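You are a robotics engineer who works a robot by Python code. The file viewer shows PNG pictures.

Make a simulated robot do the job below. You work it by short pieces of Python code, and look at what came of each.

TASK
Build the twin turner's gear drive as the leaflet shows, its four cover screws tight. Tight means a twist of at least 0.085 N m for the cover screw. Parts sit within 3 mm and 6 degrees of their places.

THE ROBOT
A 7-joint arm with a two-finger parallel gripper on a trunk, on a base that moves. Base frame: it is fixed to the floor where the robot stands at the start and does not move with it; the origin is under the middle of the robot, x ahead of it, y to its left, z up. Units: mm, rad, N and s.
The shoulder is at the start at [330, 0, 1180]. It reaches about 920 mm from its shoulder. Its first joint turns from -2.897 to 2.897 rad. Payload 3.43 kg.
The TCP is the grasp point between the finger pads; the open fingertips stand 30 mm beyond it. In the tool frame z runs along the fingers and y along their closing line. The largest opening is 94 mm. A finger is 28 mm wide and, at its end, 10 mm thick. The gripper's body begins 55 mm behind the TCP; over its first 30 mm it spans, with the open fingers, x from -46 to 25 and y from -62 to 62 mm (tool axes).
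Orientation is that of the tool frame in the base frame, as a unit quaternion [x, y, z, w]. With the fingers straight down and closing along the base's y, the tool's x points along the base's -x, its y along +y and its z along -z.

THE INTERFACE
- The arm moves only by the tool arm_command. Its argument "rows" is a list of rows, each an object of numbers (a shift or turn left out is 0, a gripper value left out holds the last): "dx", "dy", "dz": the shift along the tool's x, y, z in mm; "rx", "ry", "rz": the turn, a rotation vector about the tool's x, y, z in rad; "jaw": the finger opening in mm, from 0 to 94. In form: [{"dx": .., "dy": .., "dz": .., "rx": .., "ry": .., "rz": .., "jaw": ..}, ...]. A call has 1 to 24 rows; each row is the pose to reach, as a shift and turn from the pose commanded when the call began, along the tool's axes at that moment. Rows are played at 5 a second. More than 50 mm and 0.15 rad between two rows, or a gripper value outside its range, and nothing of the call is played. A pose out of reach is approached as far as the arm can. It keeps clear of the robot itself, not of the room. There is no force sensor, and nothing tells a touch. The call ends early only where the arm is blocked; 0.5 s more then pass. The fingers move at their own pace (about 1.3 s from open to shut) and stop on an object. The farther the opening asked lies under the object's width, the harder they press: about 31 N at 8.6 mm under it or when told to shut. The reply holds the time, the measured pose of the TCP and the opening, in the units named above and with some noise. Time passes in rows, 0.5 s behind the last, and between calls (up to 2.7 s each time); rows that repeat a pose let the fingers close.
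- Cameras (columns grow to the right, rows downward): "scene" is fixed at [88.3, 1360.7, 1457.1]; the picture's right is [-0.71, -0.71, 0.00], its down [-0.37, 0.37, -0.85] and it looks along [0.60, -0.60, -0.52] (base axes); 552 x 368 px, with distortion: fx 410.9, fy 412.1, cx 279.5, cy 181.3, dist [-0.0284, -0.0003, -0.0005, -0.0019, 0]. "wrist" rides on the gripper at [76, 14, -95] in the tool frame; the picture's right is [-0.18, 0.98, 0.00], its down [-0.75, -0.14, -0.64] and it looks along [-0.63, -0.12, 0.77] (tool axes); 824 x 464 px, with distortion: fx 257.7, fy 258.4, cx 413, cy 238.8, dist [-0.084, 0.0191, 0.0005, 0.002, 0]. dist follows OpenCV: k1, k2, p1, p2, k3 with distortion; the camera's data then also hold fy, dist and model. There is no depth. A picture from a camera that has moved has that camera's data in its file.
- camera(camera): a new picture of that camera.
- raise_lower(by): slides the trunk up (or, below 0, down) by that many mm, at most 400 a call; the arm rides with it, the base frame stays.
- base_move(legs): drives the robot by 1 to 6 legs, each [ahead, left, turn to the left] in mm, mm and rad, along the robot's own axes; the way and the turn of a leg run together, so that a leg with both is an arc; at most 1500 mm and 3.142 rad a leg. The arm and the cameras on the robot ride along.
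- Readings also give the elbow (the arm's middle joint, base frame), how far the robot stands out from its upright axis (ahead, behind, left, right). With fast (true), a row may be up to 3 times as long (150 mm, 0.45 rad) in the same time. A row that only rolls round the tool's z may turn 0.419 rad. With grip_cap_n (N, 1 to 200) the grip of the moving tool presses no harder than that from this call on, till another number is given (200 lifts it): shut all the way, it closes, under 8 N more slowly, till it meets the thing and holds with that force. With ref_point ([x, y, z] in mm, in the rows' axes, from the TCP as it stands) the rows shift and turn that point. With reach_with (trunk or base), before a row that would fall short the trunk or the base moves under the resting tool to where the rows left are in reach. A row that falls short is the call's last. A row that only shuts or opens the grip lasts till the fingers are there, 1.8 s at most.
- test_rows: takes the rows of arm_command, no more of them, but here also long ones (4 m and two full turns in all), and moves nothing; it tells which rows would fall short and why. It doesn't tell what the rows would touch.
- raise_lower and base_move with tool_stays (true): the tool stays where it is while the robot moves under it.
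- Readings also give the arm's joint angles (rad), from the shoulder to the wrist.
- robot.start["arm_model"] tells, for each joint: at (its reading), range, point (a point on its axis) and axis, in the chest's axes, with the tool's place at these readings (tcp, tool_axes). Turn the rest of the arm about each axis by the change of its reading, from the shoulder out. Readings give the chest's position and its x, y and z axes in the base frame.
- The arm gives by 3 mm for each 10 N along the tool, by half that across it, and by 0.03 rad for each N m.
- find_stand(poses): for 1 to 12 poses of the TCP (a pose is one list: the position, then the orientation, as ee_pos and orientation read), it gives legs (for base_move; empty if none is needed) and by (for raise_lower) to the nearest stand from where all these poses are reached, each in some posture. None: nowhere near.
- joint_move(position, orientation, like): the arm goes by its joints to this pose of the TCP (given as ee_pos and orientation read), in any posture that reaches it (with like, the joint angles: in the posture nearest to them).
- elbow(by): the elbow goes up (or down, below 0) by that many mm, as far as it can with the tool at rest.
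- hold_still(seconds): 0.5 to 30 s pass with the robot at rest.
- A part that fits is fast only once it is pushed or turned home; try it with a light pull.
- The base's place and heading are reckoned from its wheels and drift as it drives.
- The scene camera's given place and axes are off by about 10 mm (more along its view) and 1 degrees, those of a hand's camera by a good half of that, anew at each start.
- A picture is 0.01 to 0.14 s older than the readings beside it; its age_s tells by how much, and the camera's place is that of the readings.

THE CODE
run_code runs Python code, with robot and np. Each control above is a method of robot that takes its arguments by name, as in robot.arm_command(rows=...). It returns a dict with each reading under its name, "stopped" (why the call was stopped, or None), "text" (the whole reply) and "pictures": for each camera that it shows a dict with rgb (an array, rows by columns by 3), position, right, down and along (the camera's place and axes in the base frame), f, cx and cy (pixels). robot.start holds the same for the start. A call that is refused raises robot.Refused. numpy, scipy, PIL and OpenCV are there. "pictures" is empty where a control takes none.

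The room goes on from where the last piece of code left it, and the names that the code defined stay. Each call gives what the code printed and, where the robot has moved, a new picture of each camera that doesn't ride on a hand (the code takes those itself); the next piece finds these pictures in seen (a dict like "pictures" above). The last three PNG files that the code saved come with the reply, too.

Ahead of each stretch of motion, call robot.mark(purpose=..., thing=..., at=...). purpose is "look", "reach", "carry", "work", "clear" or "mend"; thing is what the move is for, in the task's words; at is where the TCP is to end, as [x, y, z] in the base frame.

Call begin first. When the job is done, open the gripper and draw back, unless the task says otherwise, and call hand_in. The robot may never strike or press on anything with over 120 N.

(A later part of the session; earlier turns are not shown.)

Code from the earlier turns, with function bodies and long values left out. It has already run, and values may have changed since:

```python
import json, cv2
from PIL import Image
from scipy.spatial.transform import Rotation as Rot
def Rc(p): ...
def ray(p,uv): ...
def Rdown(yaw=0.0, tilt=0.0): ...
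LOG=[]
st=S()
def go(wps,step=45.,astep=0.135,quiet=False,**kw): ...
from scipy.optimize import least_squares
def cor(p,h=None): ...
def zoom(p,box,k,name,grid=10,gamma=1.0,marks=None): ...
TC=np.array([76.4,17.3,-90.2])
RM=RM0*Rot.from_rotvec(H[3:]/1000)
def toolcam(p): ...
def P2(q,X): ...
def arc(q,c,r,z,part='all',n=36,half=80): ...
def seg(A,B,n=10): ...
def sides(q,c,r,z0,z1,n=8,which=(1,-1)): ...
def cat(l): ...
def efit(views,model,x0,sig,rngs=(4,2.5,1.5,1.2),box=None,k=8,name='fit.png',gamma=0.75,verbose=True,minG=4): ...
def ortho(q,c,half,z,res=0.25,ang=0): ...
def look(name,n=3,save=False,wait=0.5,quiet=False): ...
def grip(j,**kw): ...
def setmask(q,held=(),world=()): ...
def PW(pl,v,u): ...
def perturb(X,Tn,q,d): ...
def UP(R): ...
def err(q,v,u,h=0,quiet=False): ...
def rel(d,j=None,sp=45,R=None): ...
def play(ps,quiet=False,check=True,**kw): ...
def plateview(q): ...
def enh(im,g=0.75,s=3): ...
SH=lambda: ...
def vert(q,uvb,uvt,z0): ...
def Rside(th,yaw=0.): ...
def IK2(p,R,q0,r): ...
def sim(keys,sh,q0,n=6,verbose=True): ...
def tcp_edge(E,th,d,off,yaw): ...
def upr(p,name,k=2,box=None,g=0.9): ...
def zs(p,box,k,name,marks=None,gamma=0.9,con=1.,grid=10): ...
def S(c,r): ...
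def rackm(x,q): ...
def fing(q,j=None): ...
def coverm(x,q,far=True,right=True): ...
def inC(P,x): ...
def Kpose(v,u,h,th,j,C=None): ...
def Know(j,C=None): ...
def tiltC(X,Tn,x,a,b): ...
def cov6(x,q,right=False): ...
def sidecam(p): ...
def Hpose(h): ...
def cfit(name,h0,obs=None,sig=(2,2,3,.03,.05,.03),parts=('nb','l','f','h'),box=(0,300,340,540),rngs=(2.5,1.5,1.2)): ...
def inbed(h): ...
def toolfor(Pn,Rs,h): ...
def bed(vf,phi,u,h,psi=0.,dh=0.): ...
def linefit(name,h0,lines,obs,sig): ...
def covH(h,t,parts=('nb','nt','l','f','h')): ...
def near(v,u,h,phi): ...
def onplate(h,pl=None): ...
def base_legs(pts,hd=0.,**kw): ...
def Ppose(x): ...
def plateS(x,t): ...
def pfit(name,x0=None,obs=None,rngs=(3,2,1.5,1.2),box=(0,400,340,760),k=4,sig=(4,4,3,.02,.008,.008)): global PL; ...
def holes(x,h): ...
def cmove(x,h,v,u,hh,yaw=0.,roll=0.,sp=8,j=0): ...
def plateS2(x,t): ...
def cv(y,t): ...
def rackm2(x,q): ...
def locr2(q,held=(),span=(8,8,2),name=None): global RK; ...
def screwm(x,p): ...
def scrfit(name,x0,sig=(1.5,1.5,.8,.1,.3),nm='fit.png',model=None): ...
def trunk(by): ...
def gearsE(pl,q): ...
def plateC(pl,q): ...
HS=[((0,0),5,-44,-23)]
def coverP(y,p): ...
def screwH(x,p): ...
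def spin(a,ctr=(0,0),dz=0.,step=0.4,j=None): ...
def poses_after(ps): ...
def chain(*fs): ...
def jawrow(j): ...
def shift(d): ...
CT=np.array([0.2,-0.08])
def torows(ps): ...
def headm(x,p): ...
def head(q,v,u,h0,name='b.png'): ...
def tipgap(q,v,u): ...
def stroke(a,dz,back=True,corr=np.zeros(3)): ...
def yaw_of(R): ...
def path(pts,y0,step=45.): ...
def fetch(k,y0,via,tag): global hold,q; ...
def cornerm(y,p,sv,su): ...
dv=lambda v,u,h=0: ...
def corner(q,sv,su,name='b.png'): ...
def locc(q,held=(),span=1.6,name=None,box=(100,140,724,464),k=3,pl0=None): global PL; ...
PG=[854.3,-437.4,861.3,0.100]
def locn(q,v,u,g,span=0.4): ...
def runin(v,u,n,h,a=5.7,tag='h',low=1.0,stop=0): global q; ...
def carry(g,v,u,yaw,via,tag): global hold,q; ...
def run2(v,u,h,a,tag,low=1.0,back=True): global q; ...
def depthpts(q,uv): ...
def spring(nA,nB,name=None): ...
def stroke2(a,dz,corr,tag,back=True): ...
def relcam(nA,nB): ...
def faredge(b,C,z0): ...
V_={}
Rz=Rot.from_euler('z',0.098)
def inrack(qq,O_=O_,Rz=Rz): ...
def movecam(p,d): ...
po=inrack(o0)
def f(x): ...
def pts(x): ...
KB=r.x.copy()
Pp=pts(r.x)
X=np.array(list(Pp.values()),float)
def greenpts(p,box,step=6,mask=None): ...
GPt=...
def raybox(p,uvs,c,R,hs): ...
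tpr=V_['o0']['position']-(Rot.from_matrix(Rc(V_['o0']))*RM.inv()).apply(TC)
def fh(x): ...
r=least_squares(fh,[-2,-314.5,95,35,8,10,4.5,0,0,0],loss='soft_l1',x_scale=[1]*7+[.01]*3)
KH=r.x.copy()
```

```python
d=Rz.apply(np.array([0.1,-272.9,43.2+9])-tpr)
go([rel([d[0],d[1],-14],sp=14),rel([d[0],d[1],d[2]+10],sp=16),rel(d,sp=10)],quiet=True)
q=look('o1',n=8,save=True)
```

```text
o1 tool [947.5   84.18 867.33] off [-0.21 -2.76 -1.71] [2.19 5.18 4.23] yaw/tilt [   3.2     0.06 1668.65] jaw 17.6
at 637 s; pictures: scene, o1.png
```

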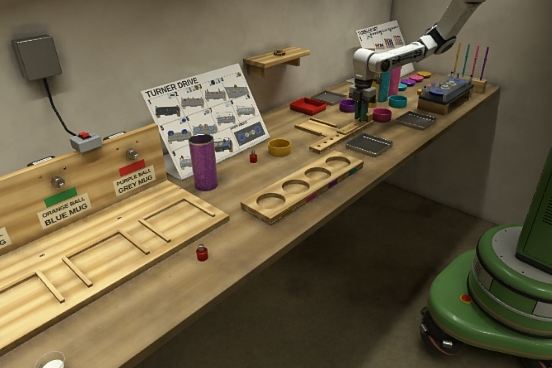

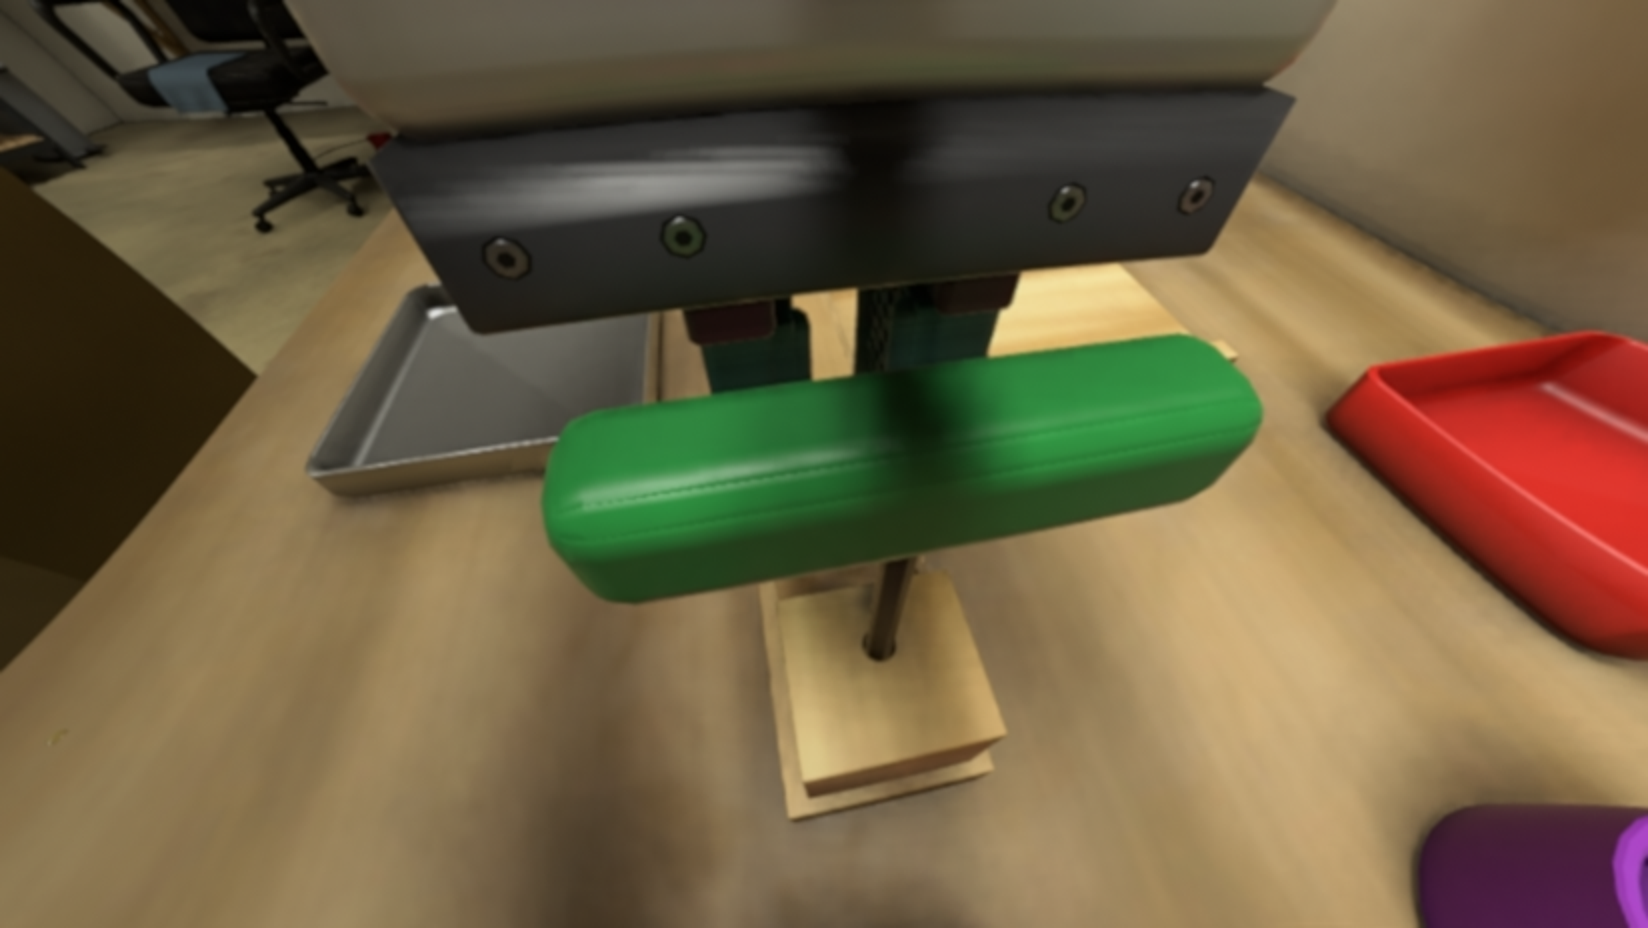

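```python
V_['o1']=dict(movecam(inrack(q),np.r_[KB[7:10],3,0,0]),mask=setmask(dict(q))['mask'])
for n in V_: V_[n]['id']=n
def gmask(p,box):
    c=greenpts(p,box,1); m=p['mask'].copy(); cv2.fillConvexPoly(m,cv2.convexHull(c.round().astype(np.int32)),0); return cv2.erode(m,np.ones((3,3),np.uint8))
GPt['o1']=greenpts(V_['o1'],(260,160,640,310),5,V_['o1']['mask'])
V_['o0']['mask']=gmask(V_['o0'],(320,240,560,345)); V_['o1']['mask']=gmask(V_['o1'],(260,160,640,310))
def blockm(x,p):
    vm,vp,um,up,h,wm,wp,ue,hv,hu,hr=x[:11]; S=lambda a,b,n=8:seg(np.array(a)*.93+np.array(b)*.07,np.array(a)*.07+np.array(b)*.93,n)
    if p['id'][0]=='k': o=[S((vm,um,h),(vm,up,h)),S((vm,up,h),(vp,up,h)),S((vm,um,h),(0,um,h),5),S((vp,up,h),(vp,-322,h),5),S((vm,um,0),(vm,up,0)),S((vm,up,0),(vp,up,0)),S((vm,um,0),(vm,um,h)),S((vp,up,0),(vp,up,h)),S((wm,ue,0),(wm,-200,0),12),S((wm,ue,0),(vm,ue,0),2),arc(p,(hv,hu),hr,h,'near',n=12,half=60)]
    else: o=[S((vm,um,h),(vp,um,h)),S((vp,um,h),(vp,up,h)),S((vm,um,h),(vm,up,h)),S((vm,um,0),(vp,um,0)),S((wm,ue,0),(wp,ue,0)),S((wm,ue,0),(wm,-285,0)),S((vp,um,0),(vp,um,h),4),arc(p,(hv,hu),hr,h,'near',n=12,half=70),S((vm,up,h),(-4,up,h),4)]
    if p['id']=='o0': o.append(arc(p,(0.1,-234.16),3.0,8.5,'all',n=10))
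    X,Tn=cat(o)
    k={'o0':11,'o1':17}.get(p['id'])
    return (X,Tn) if k is None else perturb(X,Tn,p,x[k:k+6])
x0=[KB[0]-KB[2],KB[0]+KB[2],KB[1]-KB[3],KB[1]+KB[3],KB[4],-KB[6],KB[15],KB[5],KB[13],KB[14],3.3]+[0]*12
xb=efit([V_[n] for n in('ka','kb','o0','o1')],blockm,x0,[1]*10+[.3]+[2,2,2,4,4,4]*2,rngs=(4,3,2,1.5,1.2),name='a.png',minG=3)
def campose(p,d):
    R=Rot.from_rotvec(np.array(d[3:6])/1000); p=dict(p); p['position']=p['position']-R.inv().apply(d[:3])
    for k in('right','down','along'): p[k]=R.inv().apply(p[k])
    return p
def tcp_of(p): R=Rot.from_matrix(Rc(p))*RM.inv(); return p['position']-R.apply(TC),R
W_={'o0':campose(V_['o0'],xb[11:17]),'o1':campose(V_['o1'],xb[17:23]),'ka':V_['ka'],'kb':V_['kb']}
for n in('o0','o1'): t_,R_=tcp_of(W_[n]); print(n,t_,(R_*Rdown(np.pi/2).inv()).as_rotvec()*1000)
```

```text
fit [ -19.25   20.62 -335.41 -299.22   31.69  -24.68   25.76 -338.47    0.9
 -313.45    3.26   -0.07   -1.35   -1.03    3.83   -3.97    0.09    0.53
   -1.58    1.19    1.77   -6.66    1.68] sd [0.05 0.1  0.12 0.07 0.11 0.05 1.   0.12 0.11 0.11 0.07 0.51 0.43 0.48
 2.28 2.95 2.29 0.35 0.29 0.25 1.87 2.75 1.83] med px 0.18 n 257 / 290
o0 [  -1.93 -276.46   96.37] [ 6.45  6.3  -2.44]
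o1 [  -0.39 -271.43   50.78] [ 3.3   8.61 -1.84]
at 637 s; pictures: none, as the robot has not moved
```

```python
go([rel(Rz.apply([0.5,-1.4,-3]),sp=3.5),rel(Rz.apply([0.5,-1.4,-8.1]),sp=3)],quiet=True); r=grip(0,quiet=True); print(st.r['grip_width'])
assert 7<st.r['grip_width']<10
P=PW(PG,-47,150); robot.mark(purpose='carry',thing='cover screw',at=[float(P[0]),float(P[1]),934])
p=st.p+st.op; y0=yaw_of(st.oR*st.R)
via=[(p+[0,0,15],y0,0,6),(p+[0,5,60],y0,0,24),(p+[-8,5,110],y0,0,36),(p+[-25,-35,135],y0+.15,0,45),((830,-190,990),2.5,0,45),((P[0]+3,P[1]+8,970),2.75,0,40),((P[0],P[1],PG[2]+38+42+9),2.75,0,14)]
ps=path(via,y0); print(len(ps)); tt=robot.test_rows(rows=torows(ps[1::2]+[ps[-1]]))['text']; print(tt)
if 'every row' in tt:
    play(ps); print(LOG[-1])
    q=look('p',n=8,quiet=True); t=toolcam('p')
    x=efit([t],screwH,[0.2,-0.08,-24.7,4.43,6.1,2.42,10.6],[1.2,.1,1.2,.03,.05,.03,.05],rngs=(3.5,2.5,1.5,1.2),name='c.png',k=16,gamma=0.5,box=(16,22)); hold=np.array([x[0]-0.08,x[1],x[2]-17.4]); print('hold',hold)
    locc(q,HS,name='a.png',box=(100,140,724,464),pl0=PG); err(q,-47,150,38)
```

```text
9.0
20
would fall short: row 6, 7, 8 (row 6: joint 4, 6 at its end (1 is at the shoulder); short by 8.0 mm and 0.017 rad; another posture of the arm reaches the last pose; with reach_with the robot looks for a place from which the rows are in reach)
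at 639 s; pictures: scene
```

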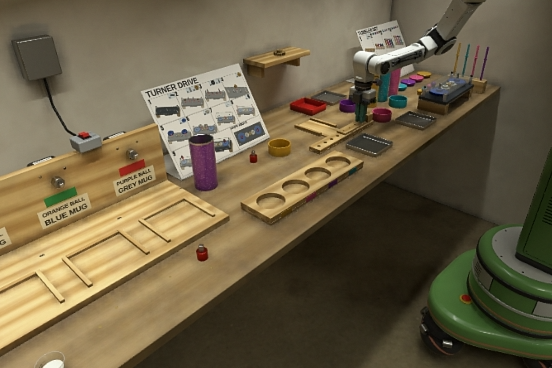

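```python
via=[(p+[0,0,15],y0,0,6),(p+[0,5,60],y0,0,24),(p+[-4,5,110],y0,0,36),(p+[-15,-35,128],y0+.15,0,45),((905,-150,985),2.3,0,45),((860,-245,975),2.6,0,45),((P[0]+12,P[1]+3,964),2.75,0,40),((P[0],P[1],PG[2]+38+42+9),2.75,0,12)]
ps=path(via,y0); print(len(ps)); tt=robot.test_rows(rows=torows(ps))['text']; print(tt)
def arrive(tag,v,u,z0=-24.7):
    global q,hold
    q=look(tag,n=8,quiet=True); t=toolcam(tag)
    x=efit([t],screwH,[0.2,-0.08,z0,4.43,6.1,2.42,10.6],[1.2,.1,1.2,.03,.05,.03,.05],rngs=(3.5,2.5,1.5,1.2),name='c.png',k=16,gamma=0.5,box=(16,22)); hold=np.array([x[0]-0.08,x[1],x[2]-17.4]); print('hold',hold)
    locc(q,HS,name='a.png',box=(100,140,724,464),pl0=PG); err(q,v,u,38)
if 'every row' in tt:
    play(ps); print(LOG[-1]); arrive('p',-47,150)
```

```text
21
every row is in reach
t 643.7 tcp [ 795.1 -292.5  951.2] err [ 2.33 -2.42 -0.81] rerr(mrad) [3.76 2.83 3.4 ] jaw 9.0 stop None
  q [-0.833, -0.986, 0.902, 2.416, 0.716, -1.639, -2.463] elbow [451.4, -300.8, 1164.1] base [300.8, -62.6, 0.006] trunk [-580.0, 30.0]
time: 643.7
ee_pos: [795.1, -292.5, 951.2]
orientation: [0.981, -0.195, 0.001, -0.001]
grip_width: 9.0
joint angles: [-0.833, -0.986, 0.902, 2.416, 0.716, -1.639, -2.463]
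elbow: [451.4, -300.8, 1164.1]
joints allow a turn about the tool's z of: [5.934, -0.698]
trunk travel left (down, up): [-580.0, 30.0]
robot x, y, heading: [300.8, -62.6, 0.006]
stands out: [587.0, 450.0, 344.0, 337.0]
chest position: [628.9, -61.6, 1385.9]
chest axes: [[1.0, 0.0043, -0.0001], [-0.0043, 1.0, 0.0], [0.0001, 0.0, 1.0]]
fit [ -2.43  -0.21 -24.02   4.43   6.1    2.43  10.59] sd [0.34 0.09 0.55 0.03 0.05 0.03 0.05] med px 0.31 n 25 / 27
hold [ -2.51  -0.21 -41.42]
code32:3: RuntimeWarning: invalid value encountered in cast
  return cv2.convexHull(P2(q,X).astype(np.float32)).round().astype(np.int32)
code21:41: RuntimeWarning: invalid value encountered in cast
  if 'mask' in q: ok&=q['mask'][np.clip(uv[:,1].round().astype(int),0,463),np.clip(uv[:,0].round().astype(int),0,823)]>0
plate [ 854.68 -436.7   859.83] yaw 0.1008 tilt [-1.7   0.57] n 140 score 108 med 0.07
Traceback (most recent call last):
  File "code230", line 7, in arrive
    locc(q,HS,name='a.png',box=(100,140,724,464),pl0=PG); err(q,v,u,38)
    ~~~~^^^^^^^^^^^^^^^^^^^^^^^^^^^^^^^^^^^^^^^^^^^^^^^^
  File "code193", line 17, in locc
    if name: overlay(q,P2(q,m(x,q)[0]),box,k,name)
             ~~~~~~~^^^^^^^^^^^^^^^^^^^^^^^^^^^^^^
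  File "code32", line 38, in overlay
    def overlay(q,uvs,box=(0,0,824,464),k=2,name='fit.png',gamma=0.75): zoom(q,box,k,name,grid=50 if k<4 else 10,gamma=gamma,marks=[(uvs,(255,0,255))])
                                                                        ~~~~^^^^^^^^^^^^^^^^^^^^^^^^^^^^^^^^^^^^^^^^^^^^^^^^^^^^^^^^^^^^^^^^^^^^^^^^^^^
  File "code19", line 15, in zoom
    cv2.circle(im,(int(round((823-u-x0+.5)*k*8-4)),int(round((463-v-y0+.5)*k*8-4))),8,col,-1,cv2.LINE_AA,3)
    ~~~~~~~~~~^^^^^^^^^^^^^^^^^^^^^^^^^^^^^^^^^^^^^^^^^^^^^^^^^^^^^^^^^^^^^^^^^^^^^^^^^^^^^^^^^^^^^^^^^^^^^
cv2.error: OpenCV(4.12.0) :-1: error: (-5:Bad argument) in function 'circle'
> Overload resolution failed:
>  - Can't parse 'center'. Sequence item with index 0 has a wrong type
>  - Can't parse 'center'. Sequence item with index 0 has a wrong type
at 644 s; pictures: scene, c.png
```

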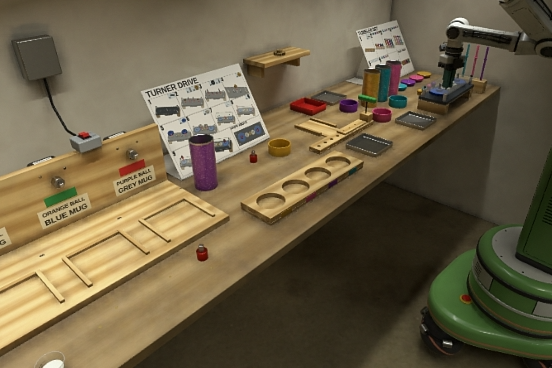

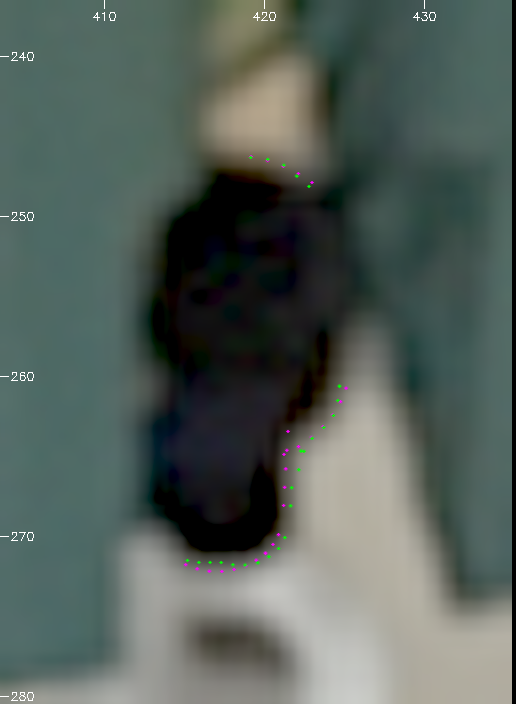

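```python
def overlay(q,uvs,box=(0,0,824,464),k=2,name='fit.png',gamma=0.75):
    uvs=uvs[np.isfinite(uvs).all(1)]; uvs=uvs[(np.abs(uvs)<2000).all(1)]; zoom(q,box,k,name,grid=50 if k<4 else 10,gamma=gamma,marks=[(uvs,(255,0,255))])
def hull(q,X):
    X=np.asarray(X,float); Y=(X-q['position'])@Rc(q)
    if (Y[:,2]<5).any() or (np.hypot(Y[:,0],Y[:,1])>2.6*Y[:,2]).all(): return np.array([[[-9,-9]],[[-8,-9]],[[-9,-8]]],np.int32)
    return cv2.convexHull(P2(q,X).astype(np.float32)).round().astype(np.int32)
def rs(x,p): return cat([arc(p,x[:2],x[3],x[2]-.3,'far',n=24,half=85),sides(p,x[:2],x[3],x[2]-5,x[2]-1,n=3)])
x=efit([V_['ka'],V_['kb']],rs,[0.1,-273.2,18.5,4.5],[1,2,.5,.1],rngs=(3,2,1.2),name='b.png',k=14)
locc(q,HS,name='a.png',box=(100,140,724,464),pl0=PG); err(q,-47,150,38)
Image.fromarray(np.hstack([zoom(n,(395,230,445,300),12,None,gamma=0.45) for n in ('l','p')])).save('c.png')
```

```text
fit [   0.15 -273.35   18.53    4.49] sd [0.26 0.21 0.46 0.06] med px 0.07 n 24 / 36
plate [ 854.68 -436.7   859.83] yaw 0.1008 tilt [-1.7   0.57] n 140 score 108 med 0.07
part-target [ 1.93 -2.56 11.57]
at 644 s; pictures: b.png, a.png, c.png
```

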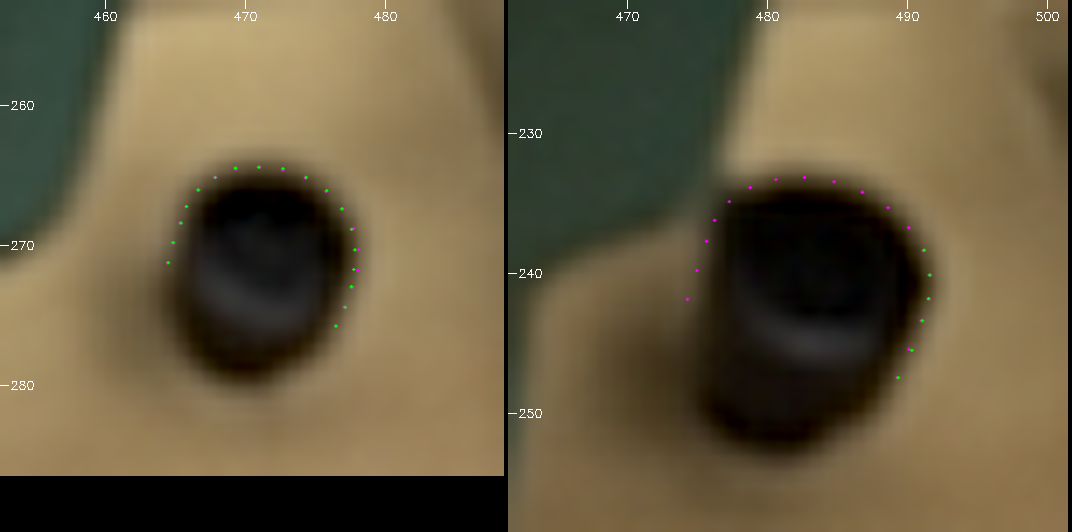

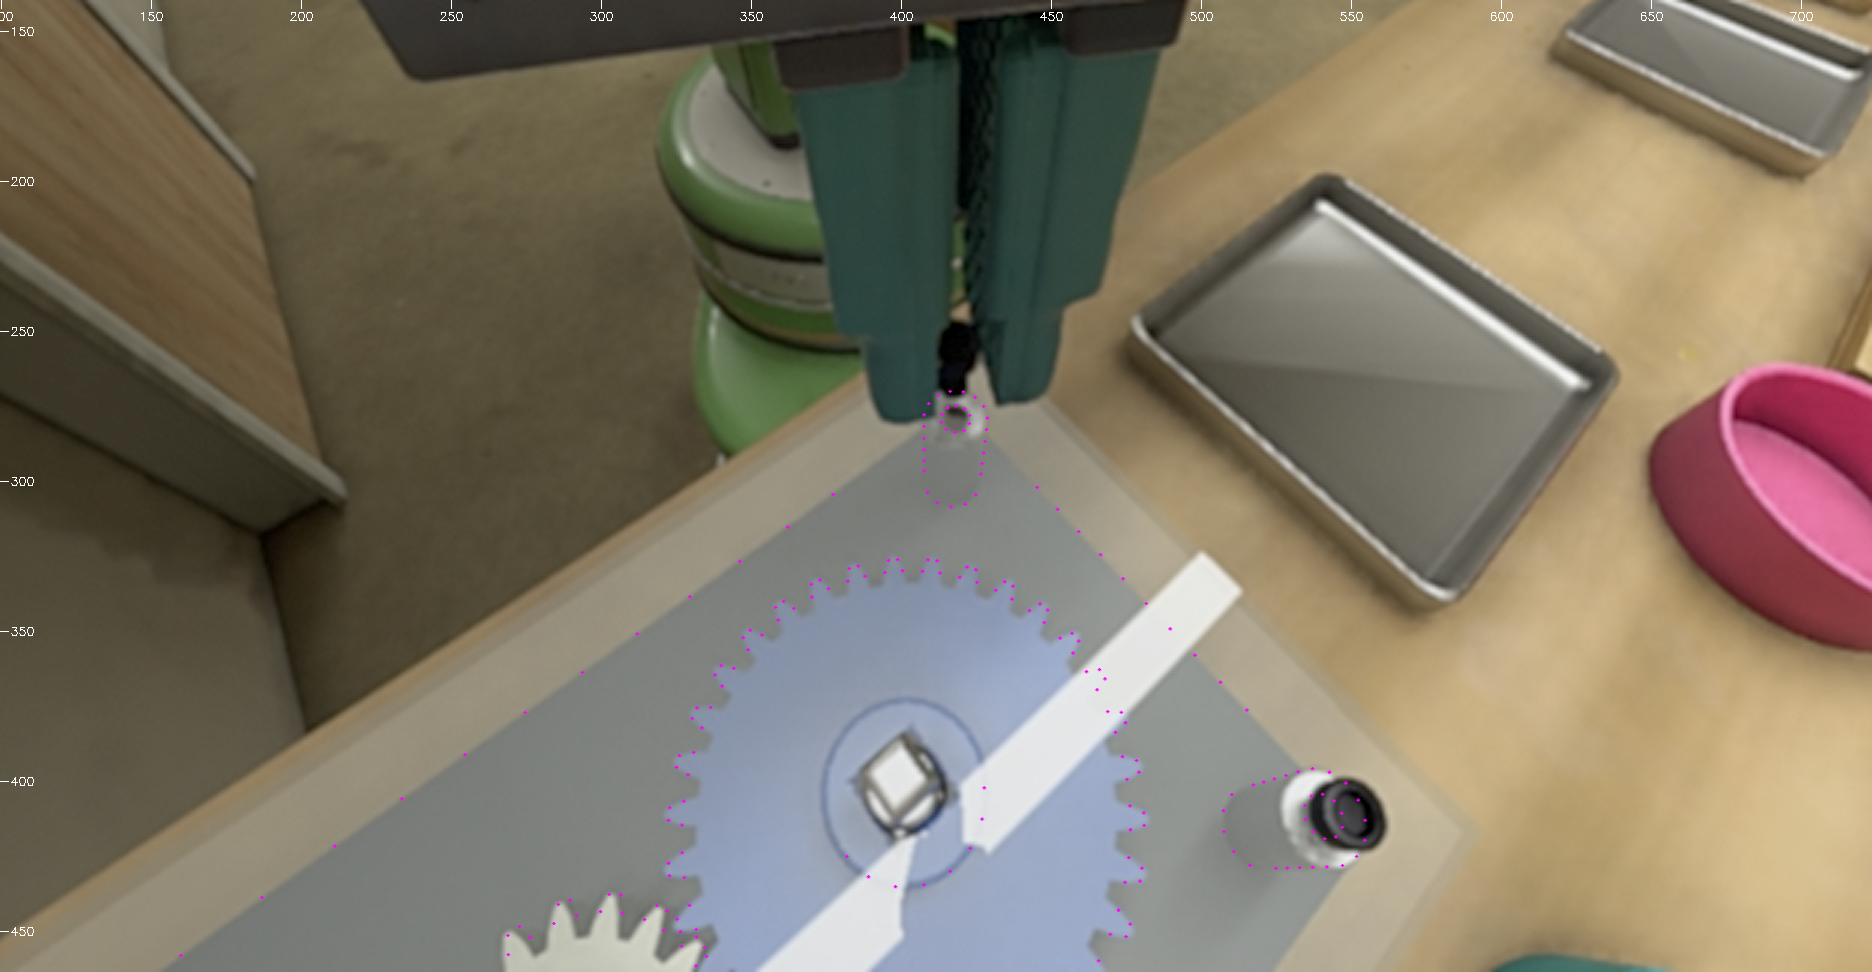

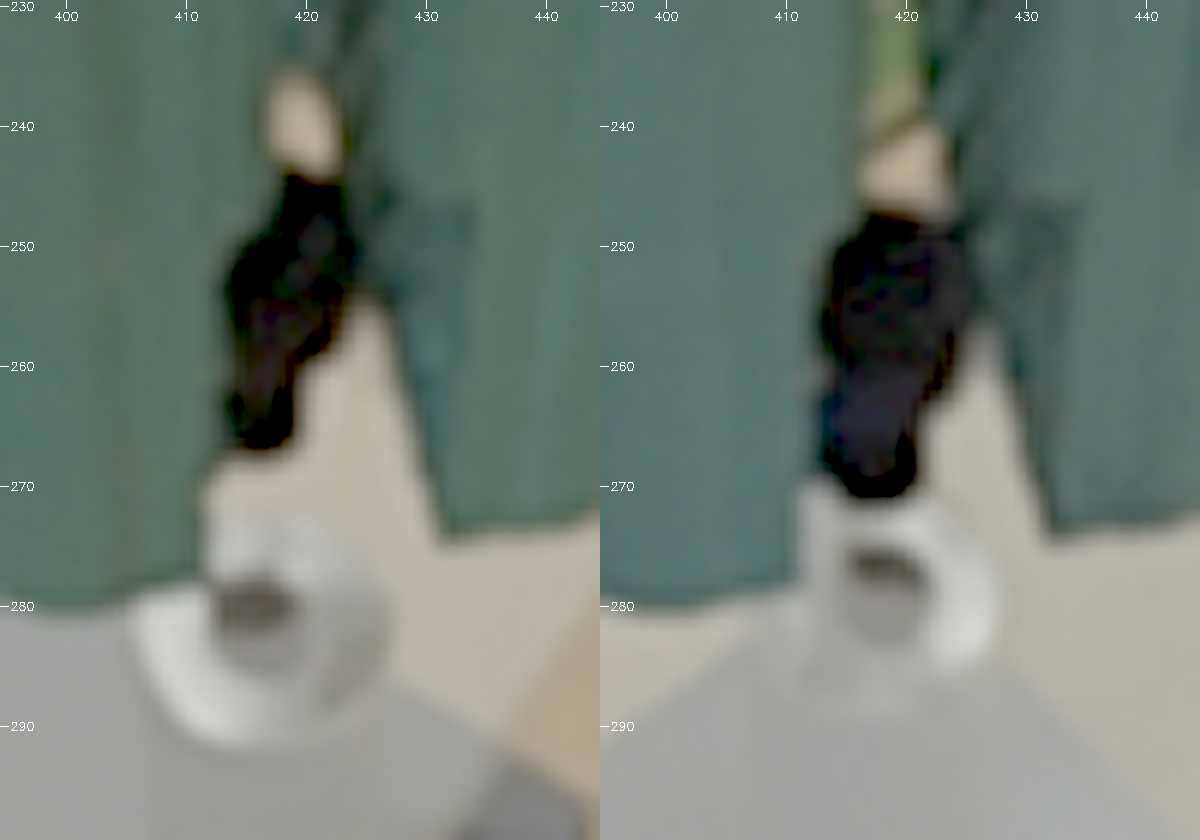

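```python
hold=np.array([-2.25,-0.2,-41.9]); e=err(q,-47,150.3,38)
R1_=Rot.from_euler('z',0.27)*st.R; dtip=UP(Rot.from_euler('z',0.27)*st.tR).apply(hold)-UP(st.tR).apply(hold); e=e+dtip
go([rel([-e[0],-e[1],-5],sp=3,R=R1_),rel([-e[0],-e[1],-e[2]+2.5],sp=2.5,R=R1_)],quiet=True)
q=look('p1',n=8); locc(q,HS,pl0=PG); e=err(q,-47,150,38); corner(q,-1,1); print(st.r['joint angles'])
```

```text
part-target [ 1.72 -2.77 11.09]
p1 tool [ 792.38 -291.36  943.03] off [ 1.4  -3.43 -0.38] [3.97 5.01 1.31] yaw/tilt [  -0.56   -4.93 3017.06] jaw 9.0
plate [ 855.67 -436.66  860.5 ] yaw 0.0993 tilt [1.47 1.83] n 142 score 106 med 0.17
part-target [0.87 0.55 2.47]
[-0.838, -0.993, 0.878, 2.405, 0.702, -1.614, -2.719]
at 646 s; pictures: scene, b.png
```

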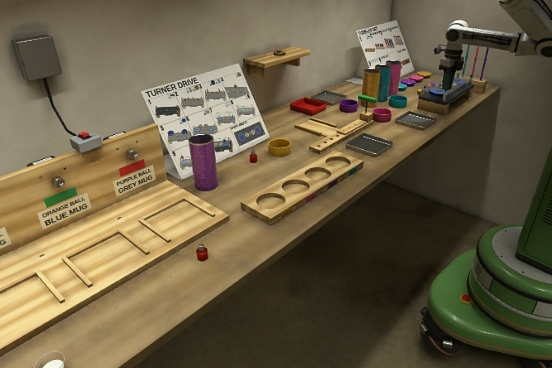

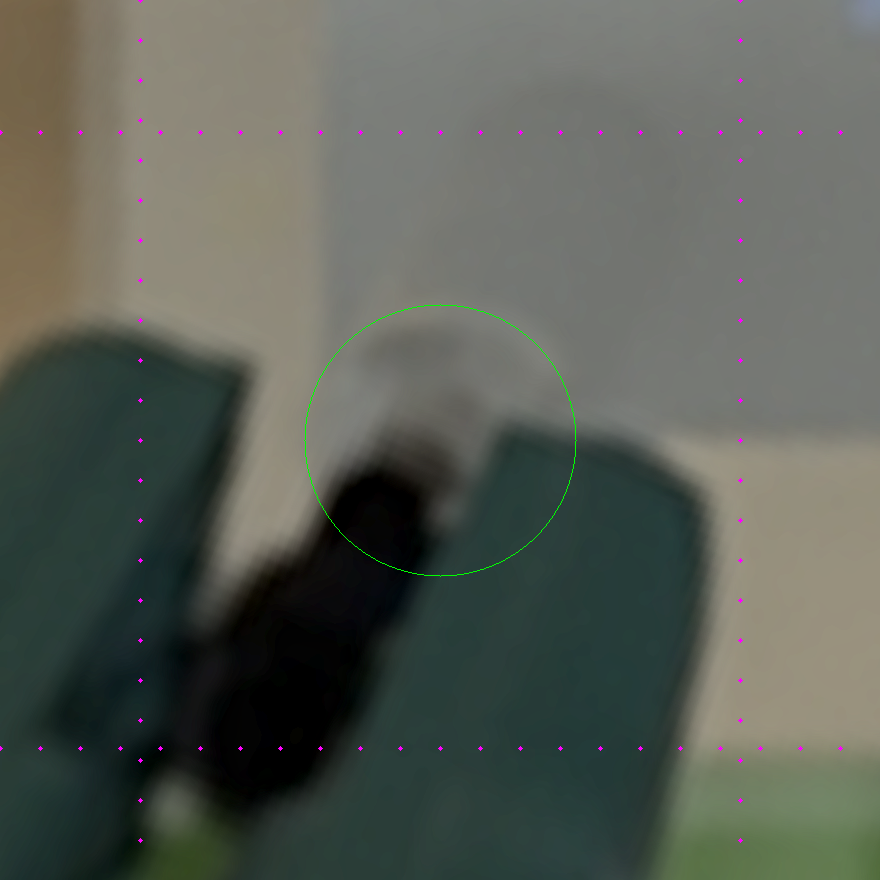

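```python
go([rel([-e[0],-e[1]+0.3,-1.2],sp=2),rel([-e[0],-e[1]+0.3,-5.2],sp=2),rel([-e[0],-e[1],-7],sp=2),rel([-e[0],-e[1],-e[2]-6.3-2.7],sp=2.2)],quiet=True)
q=look('p2',n=8); locc(q,HS,pl0=PG); e=err(q,-47,150,38); corner(q,-1,1)
Image.fromarray(np.hstack([zoom(n,(395,235,445,305),12,None,gamma=0.5) for n in ('p1','p2','l2')])).save('a.png')
```

```text
p2 tool [ 791.2  -292.04  934.53] off [ 1.08 -3.55  2.58] [-0.17  4.92  1.05] yaw/tilt [  -1.08    1.32 3016.82] jaw 9.0
plate [ 855.77 -436.45  860.72] yaw 0.1001 tilt [1.33 2.06] n 139 score 104 med 0.17
part-target [-0.28 -0.43 -6.27]
at 648 s; pictures: scene, b.png, a.png
```

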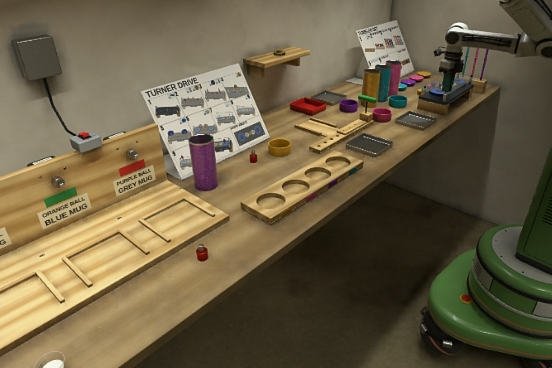

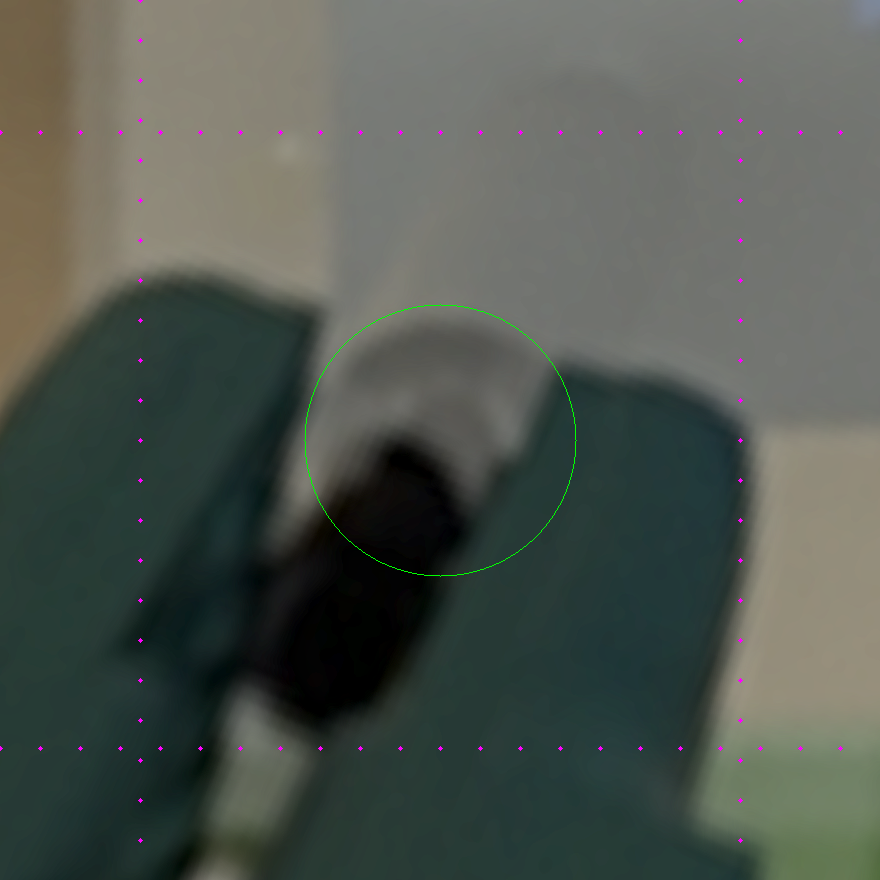

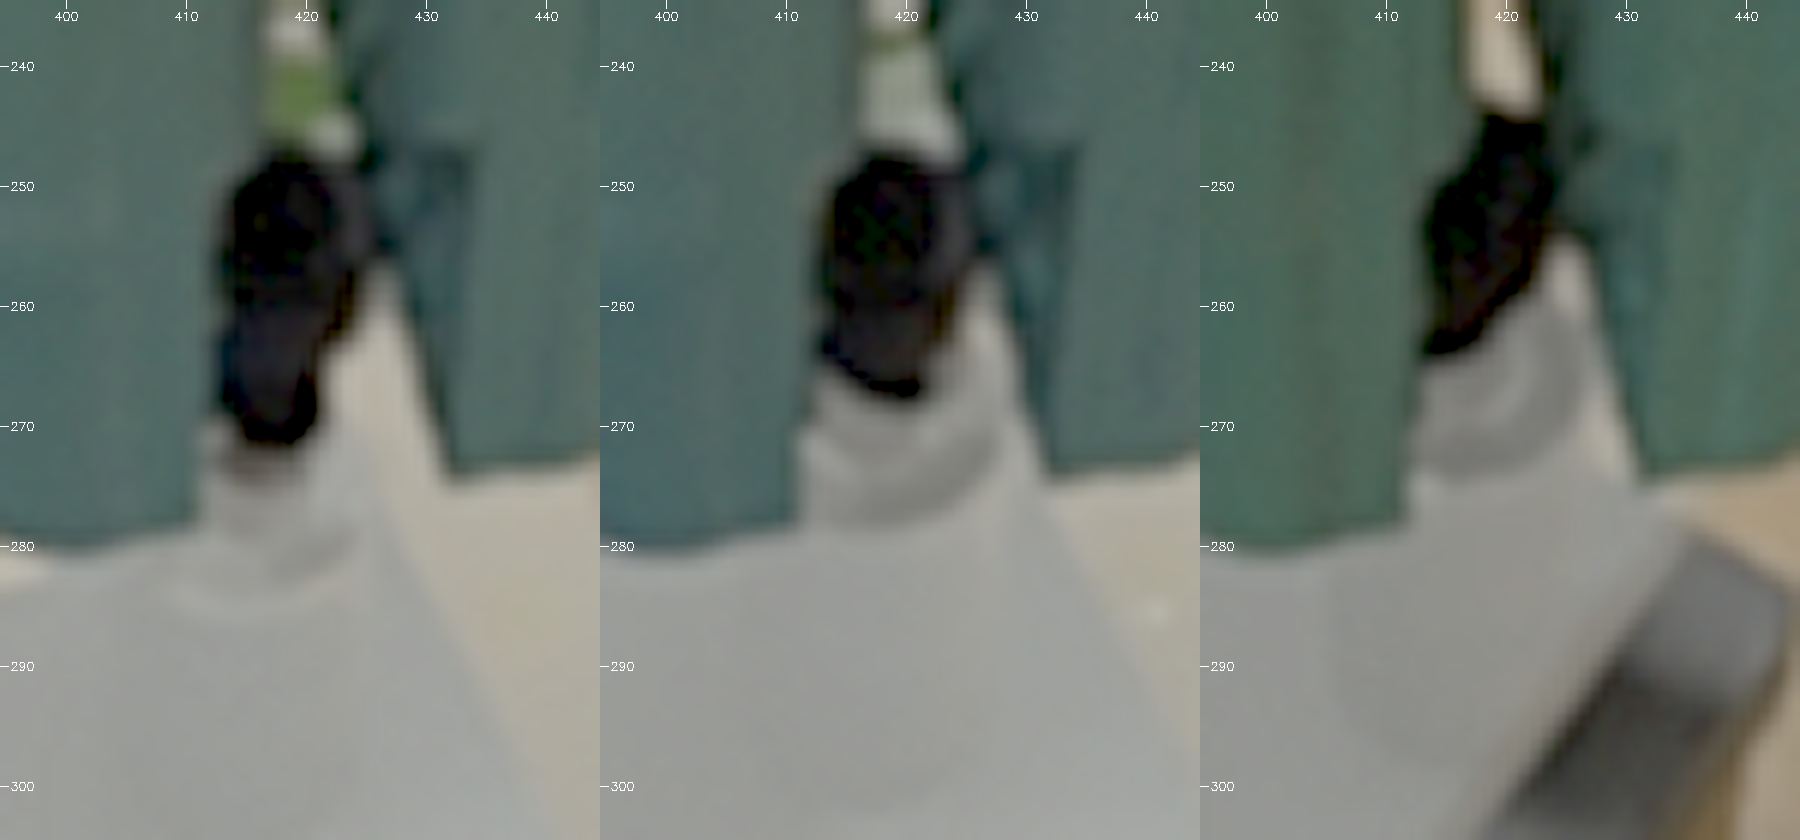

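```python
robot.mark(purpose='work',thing='cover screw',at=[float(P[0]),float(P[1]),931])
ct=np.array([-2.15,-0.2])
play(chain(lambda:spin(2.8,ct,dz=-0.4,step=0.35),lambda:spin(2.9,ct,dz=2.0,step=0.365),jawrow(14)),quiet=True); print(st.r['joint angles'])
# turn back, and centre the fingers on the screw on the way
C0=st.p+UP(st.R).apply([*ct,0]); ps=spin(-5.7,ct,step=0.41); n=len(ps)
ps=[(C0-UP(R).apply([*(ct+(CT-ct)*(k+1)/n),0]),R,j) for k,(pp,R,j) in enumerate(ps)]
play(ps,quiet=True)
q=look('r0',n=6); locc(q,HS,pl0=PG); h=head(q,-47,150,10.5); g=tipgap(q,-47,150); print(g)
if 8.5<h<11.5 and np.abs(g[:2]).max()<1.8: h=runin(-47,150,4,h,a=5.7,tag='ra',low=1.3)
```

```text
[-0.475, -0.557, 0.857, 2.346, 0.435, -1.923, 2.55]
r0 tool [ 793.84 -293.    932.91] off [ 1.38 -4.34 -0.65] [-0.04  7.3  -1.95] yaw/tilt [   2.51    1.35 3013.81] jaw 14.0
plate [ 856.26 -438.06  860.04] yaw 0.0991 tilt [1.46 5.8 ] n 139 score 107 med 0.17
head top above cover 10.46
[ -0.17   0.21 -34.41]
plate [ 855.95 -437.18  859.96] yaw 0.1015 tilt [0.83 2.44] n 141 score 107 med 0.17
head top above cover 9.08
  J7 2.54/-2.70 cover in hand [ -0.     1.01 -34.48]
plate [ 856.03 -435.51  861.54] yaw 0.1036 tilt [-4.  -0.4] n 165 score 100 med 0.32
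head top above cover 7.93
  J7 2.52/-2.71 cover in hand [  0.04   0.29 -34.3 ]
plate [ 855.99 -434.98  860.52] yaw 0.1035 tilt [-4.74 -1.89] n 157 score 98 med 0.32
head top above cover 7.06
  J7 2.53/-2.71 cover in hand [ -0.31  -0.02 -32.95]
plate [ 856.62 -436.41  861.09] yaw 0.1040 tilt [-2.95 -0.44] n 161 score 97 med 0.30
head top above cover 6.09
  J7 2.52/-2.72 cover in hand [ -0.15  -0.36 -31.59]
at 686 s; pictures: scene, b.png
```

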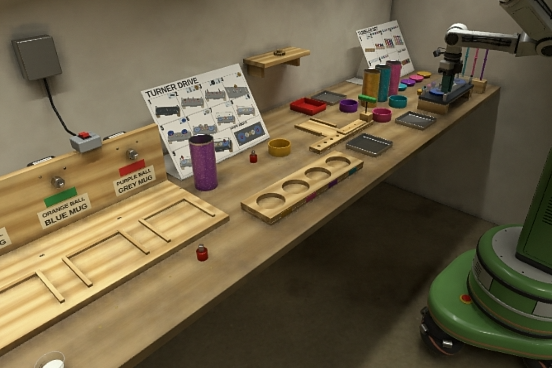

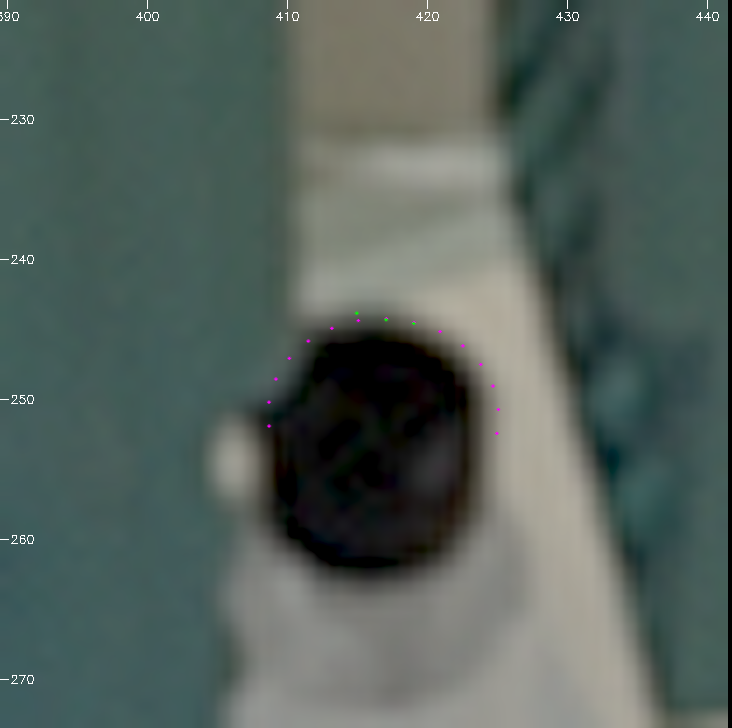

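```python
keep=(st.tp,st.tR); qq=cor('r0'); locc(qq,HS,pl0=[856.2,-438,860,0.099]); C=qq['at'](-47,150,38)
for n,h0 in (('r0',10.4),('ra0',9.5),('ra1',8.6),('ra2',7.7),('ra3',6.8)):
    b=cor(n) if n=='r0' else relcam('r0',n); print(n,'%.2f'%(faredge(b,C,C[2]+h0)-C[2]))
locc(q,HS,pl0=[856.2,-437.5,860.5,0.0995],name='a.png'); print(tipgap(q,-47,150))
Image.fromarray(np.hstack([zoom(n,(330,280,560,464),3,None,gamma=0.8) for n in ('r0','ra3')])).save('b.png')
```

```text
plate [ 856.1  -438.01  860.12] yaw 0.0989 tilt [1.05 4.7 ] n 138 score 107 med 0.17
r0 10.42
ra0 9.65
ra1 8.70
ra2 7.76
ra3 6.72
plate [ 856.64 -437.18  859.99] yaw 0.1006 tilt [2.06 4.05] n 140 score 105 med 0.17
[ -0.09  -0.4  -32.23]
at 686 s; pictures: a.png, b.png
```

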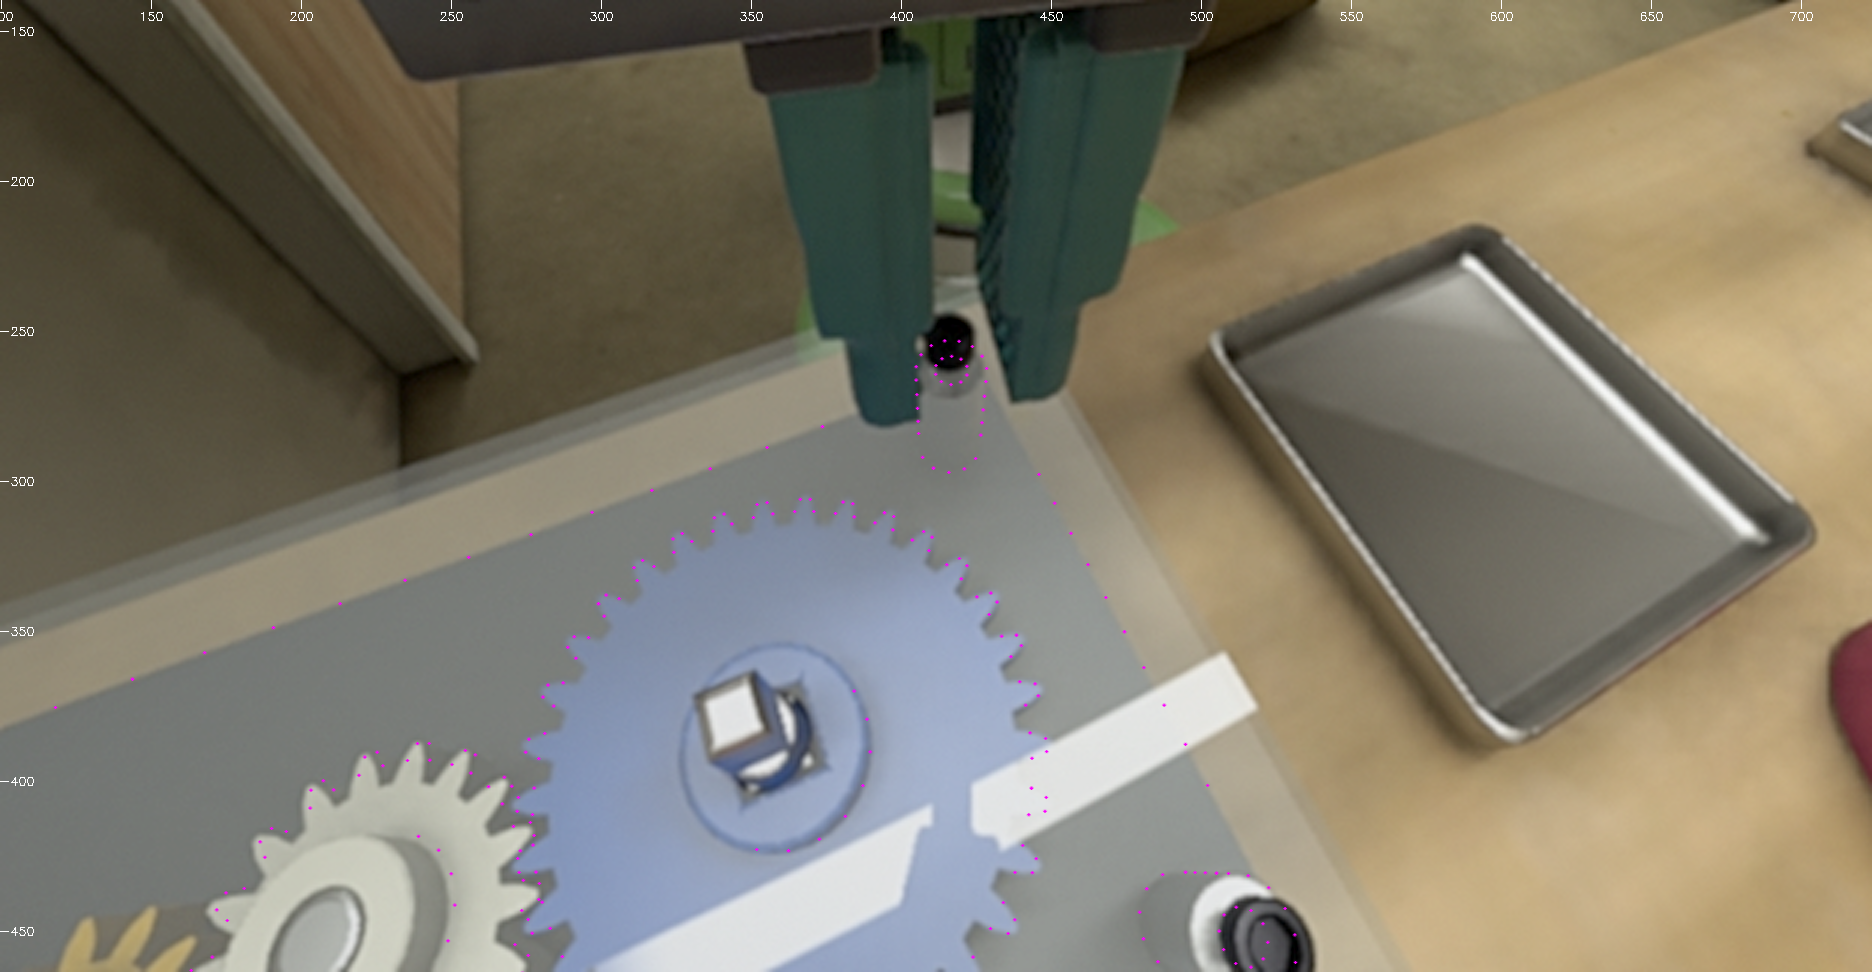

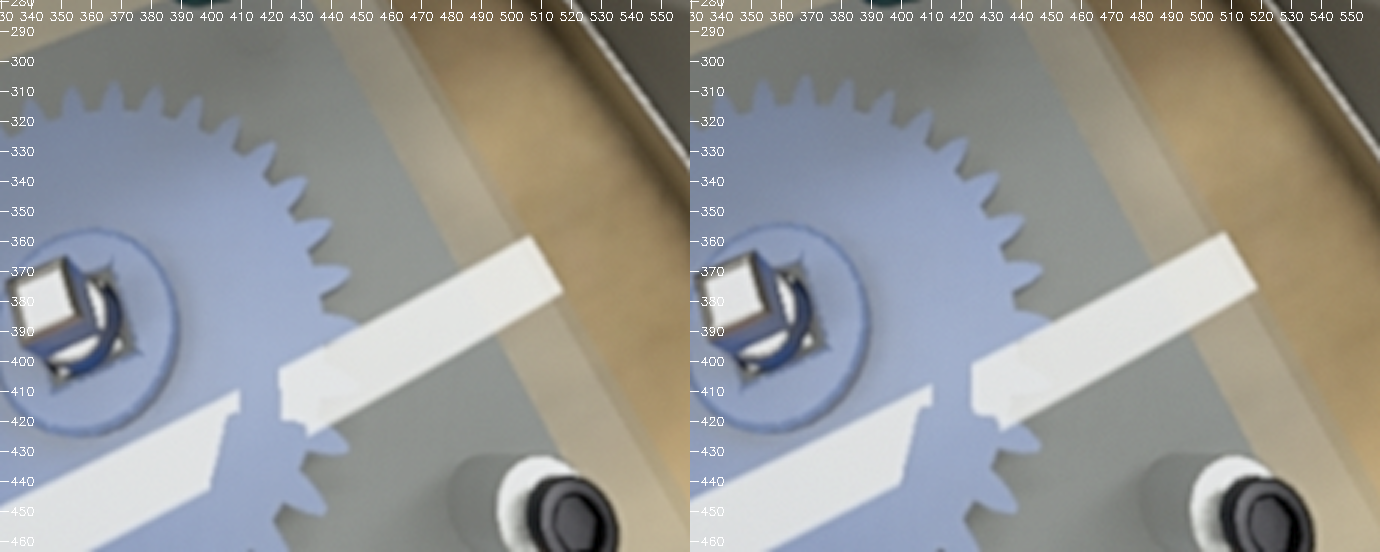

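```python
g=tipgap(q,-47,150)
stroke(5.7,-0.7)
q=look('rb',n=6,wait=0); locc(q,HS,pl0=[856.2,-437.5,860.5,0.0995]); print(tipgap(q,-47,150))
print('rb %.2f'%(faredge(relcam('r0','rb'),C,C[2]+6.1)-C[2]))
def headview(pv,v,u,hh=44,res=0.04):
    im=enh(ortho(pv,np.array([v,u],float),12,hh,res=res),0.6,10).copy(); c=pv['position']; m=im.shape[0]/2
    for r,z,col in((4.5,44,(255,0,255)),(4.5,38,(0,255,0)),(6.83,32,(0,255,255))):
        for an in np.linspace(0,2*np.pi,36,endpoint=False):
            X=np.array([v+r*np.cos(an),u+r*np.sin(an),z]); Y=c+(X-c)*(hh-c[2])/(z-c[2])
            cv2.circle(im,(int(m-(Y[1]-u)/res),int(m-(Y[0]-v)/res)),2,col,-1)
    return im
ims=[]
for n in('p','p2'):
    qq=cor(n); locc(qq,HS,pl0=[855.5,-436.6,860.3,0.1]); pv=plateview(qq); print(pv['position']); ims.append(headview(pv,47,150))
Image.fromarray(np.hstack(ims)).save('a.png')
```

```text
rb tool [ 794.63 -291.76  930.81] off [ 2.13 -2.33  0.32] [2.35 7.86 4.67] yaw/tilt [   3.59   -2.23 3020.43] jaw 13.7
plate [ 856.84 -435.72  861.68] yaw 0.1044 tilt [-1.88  0.17] n 152 score 96 med 0.30
[  0.12  -0.04 -31.16]
rb 6.27
plate [ 854.72 -436.8   859.77] yaw 0.1006 tilt [-1.13  0.98] n 143 score 109 med 0.17
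[ 11.05  96.48 181.22]
plate [ 856.01 -436.54  860.52] yaw 0.1000 tilt [1.85 3.83] n 138 score 106 med 0.17
[ 20.51 116.44 164.28]
at 694 s; pictures: scene, a.png
```

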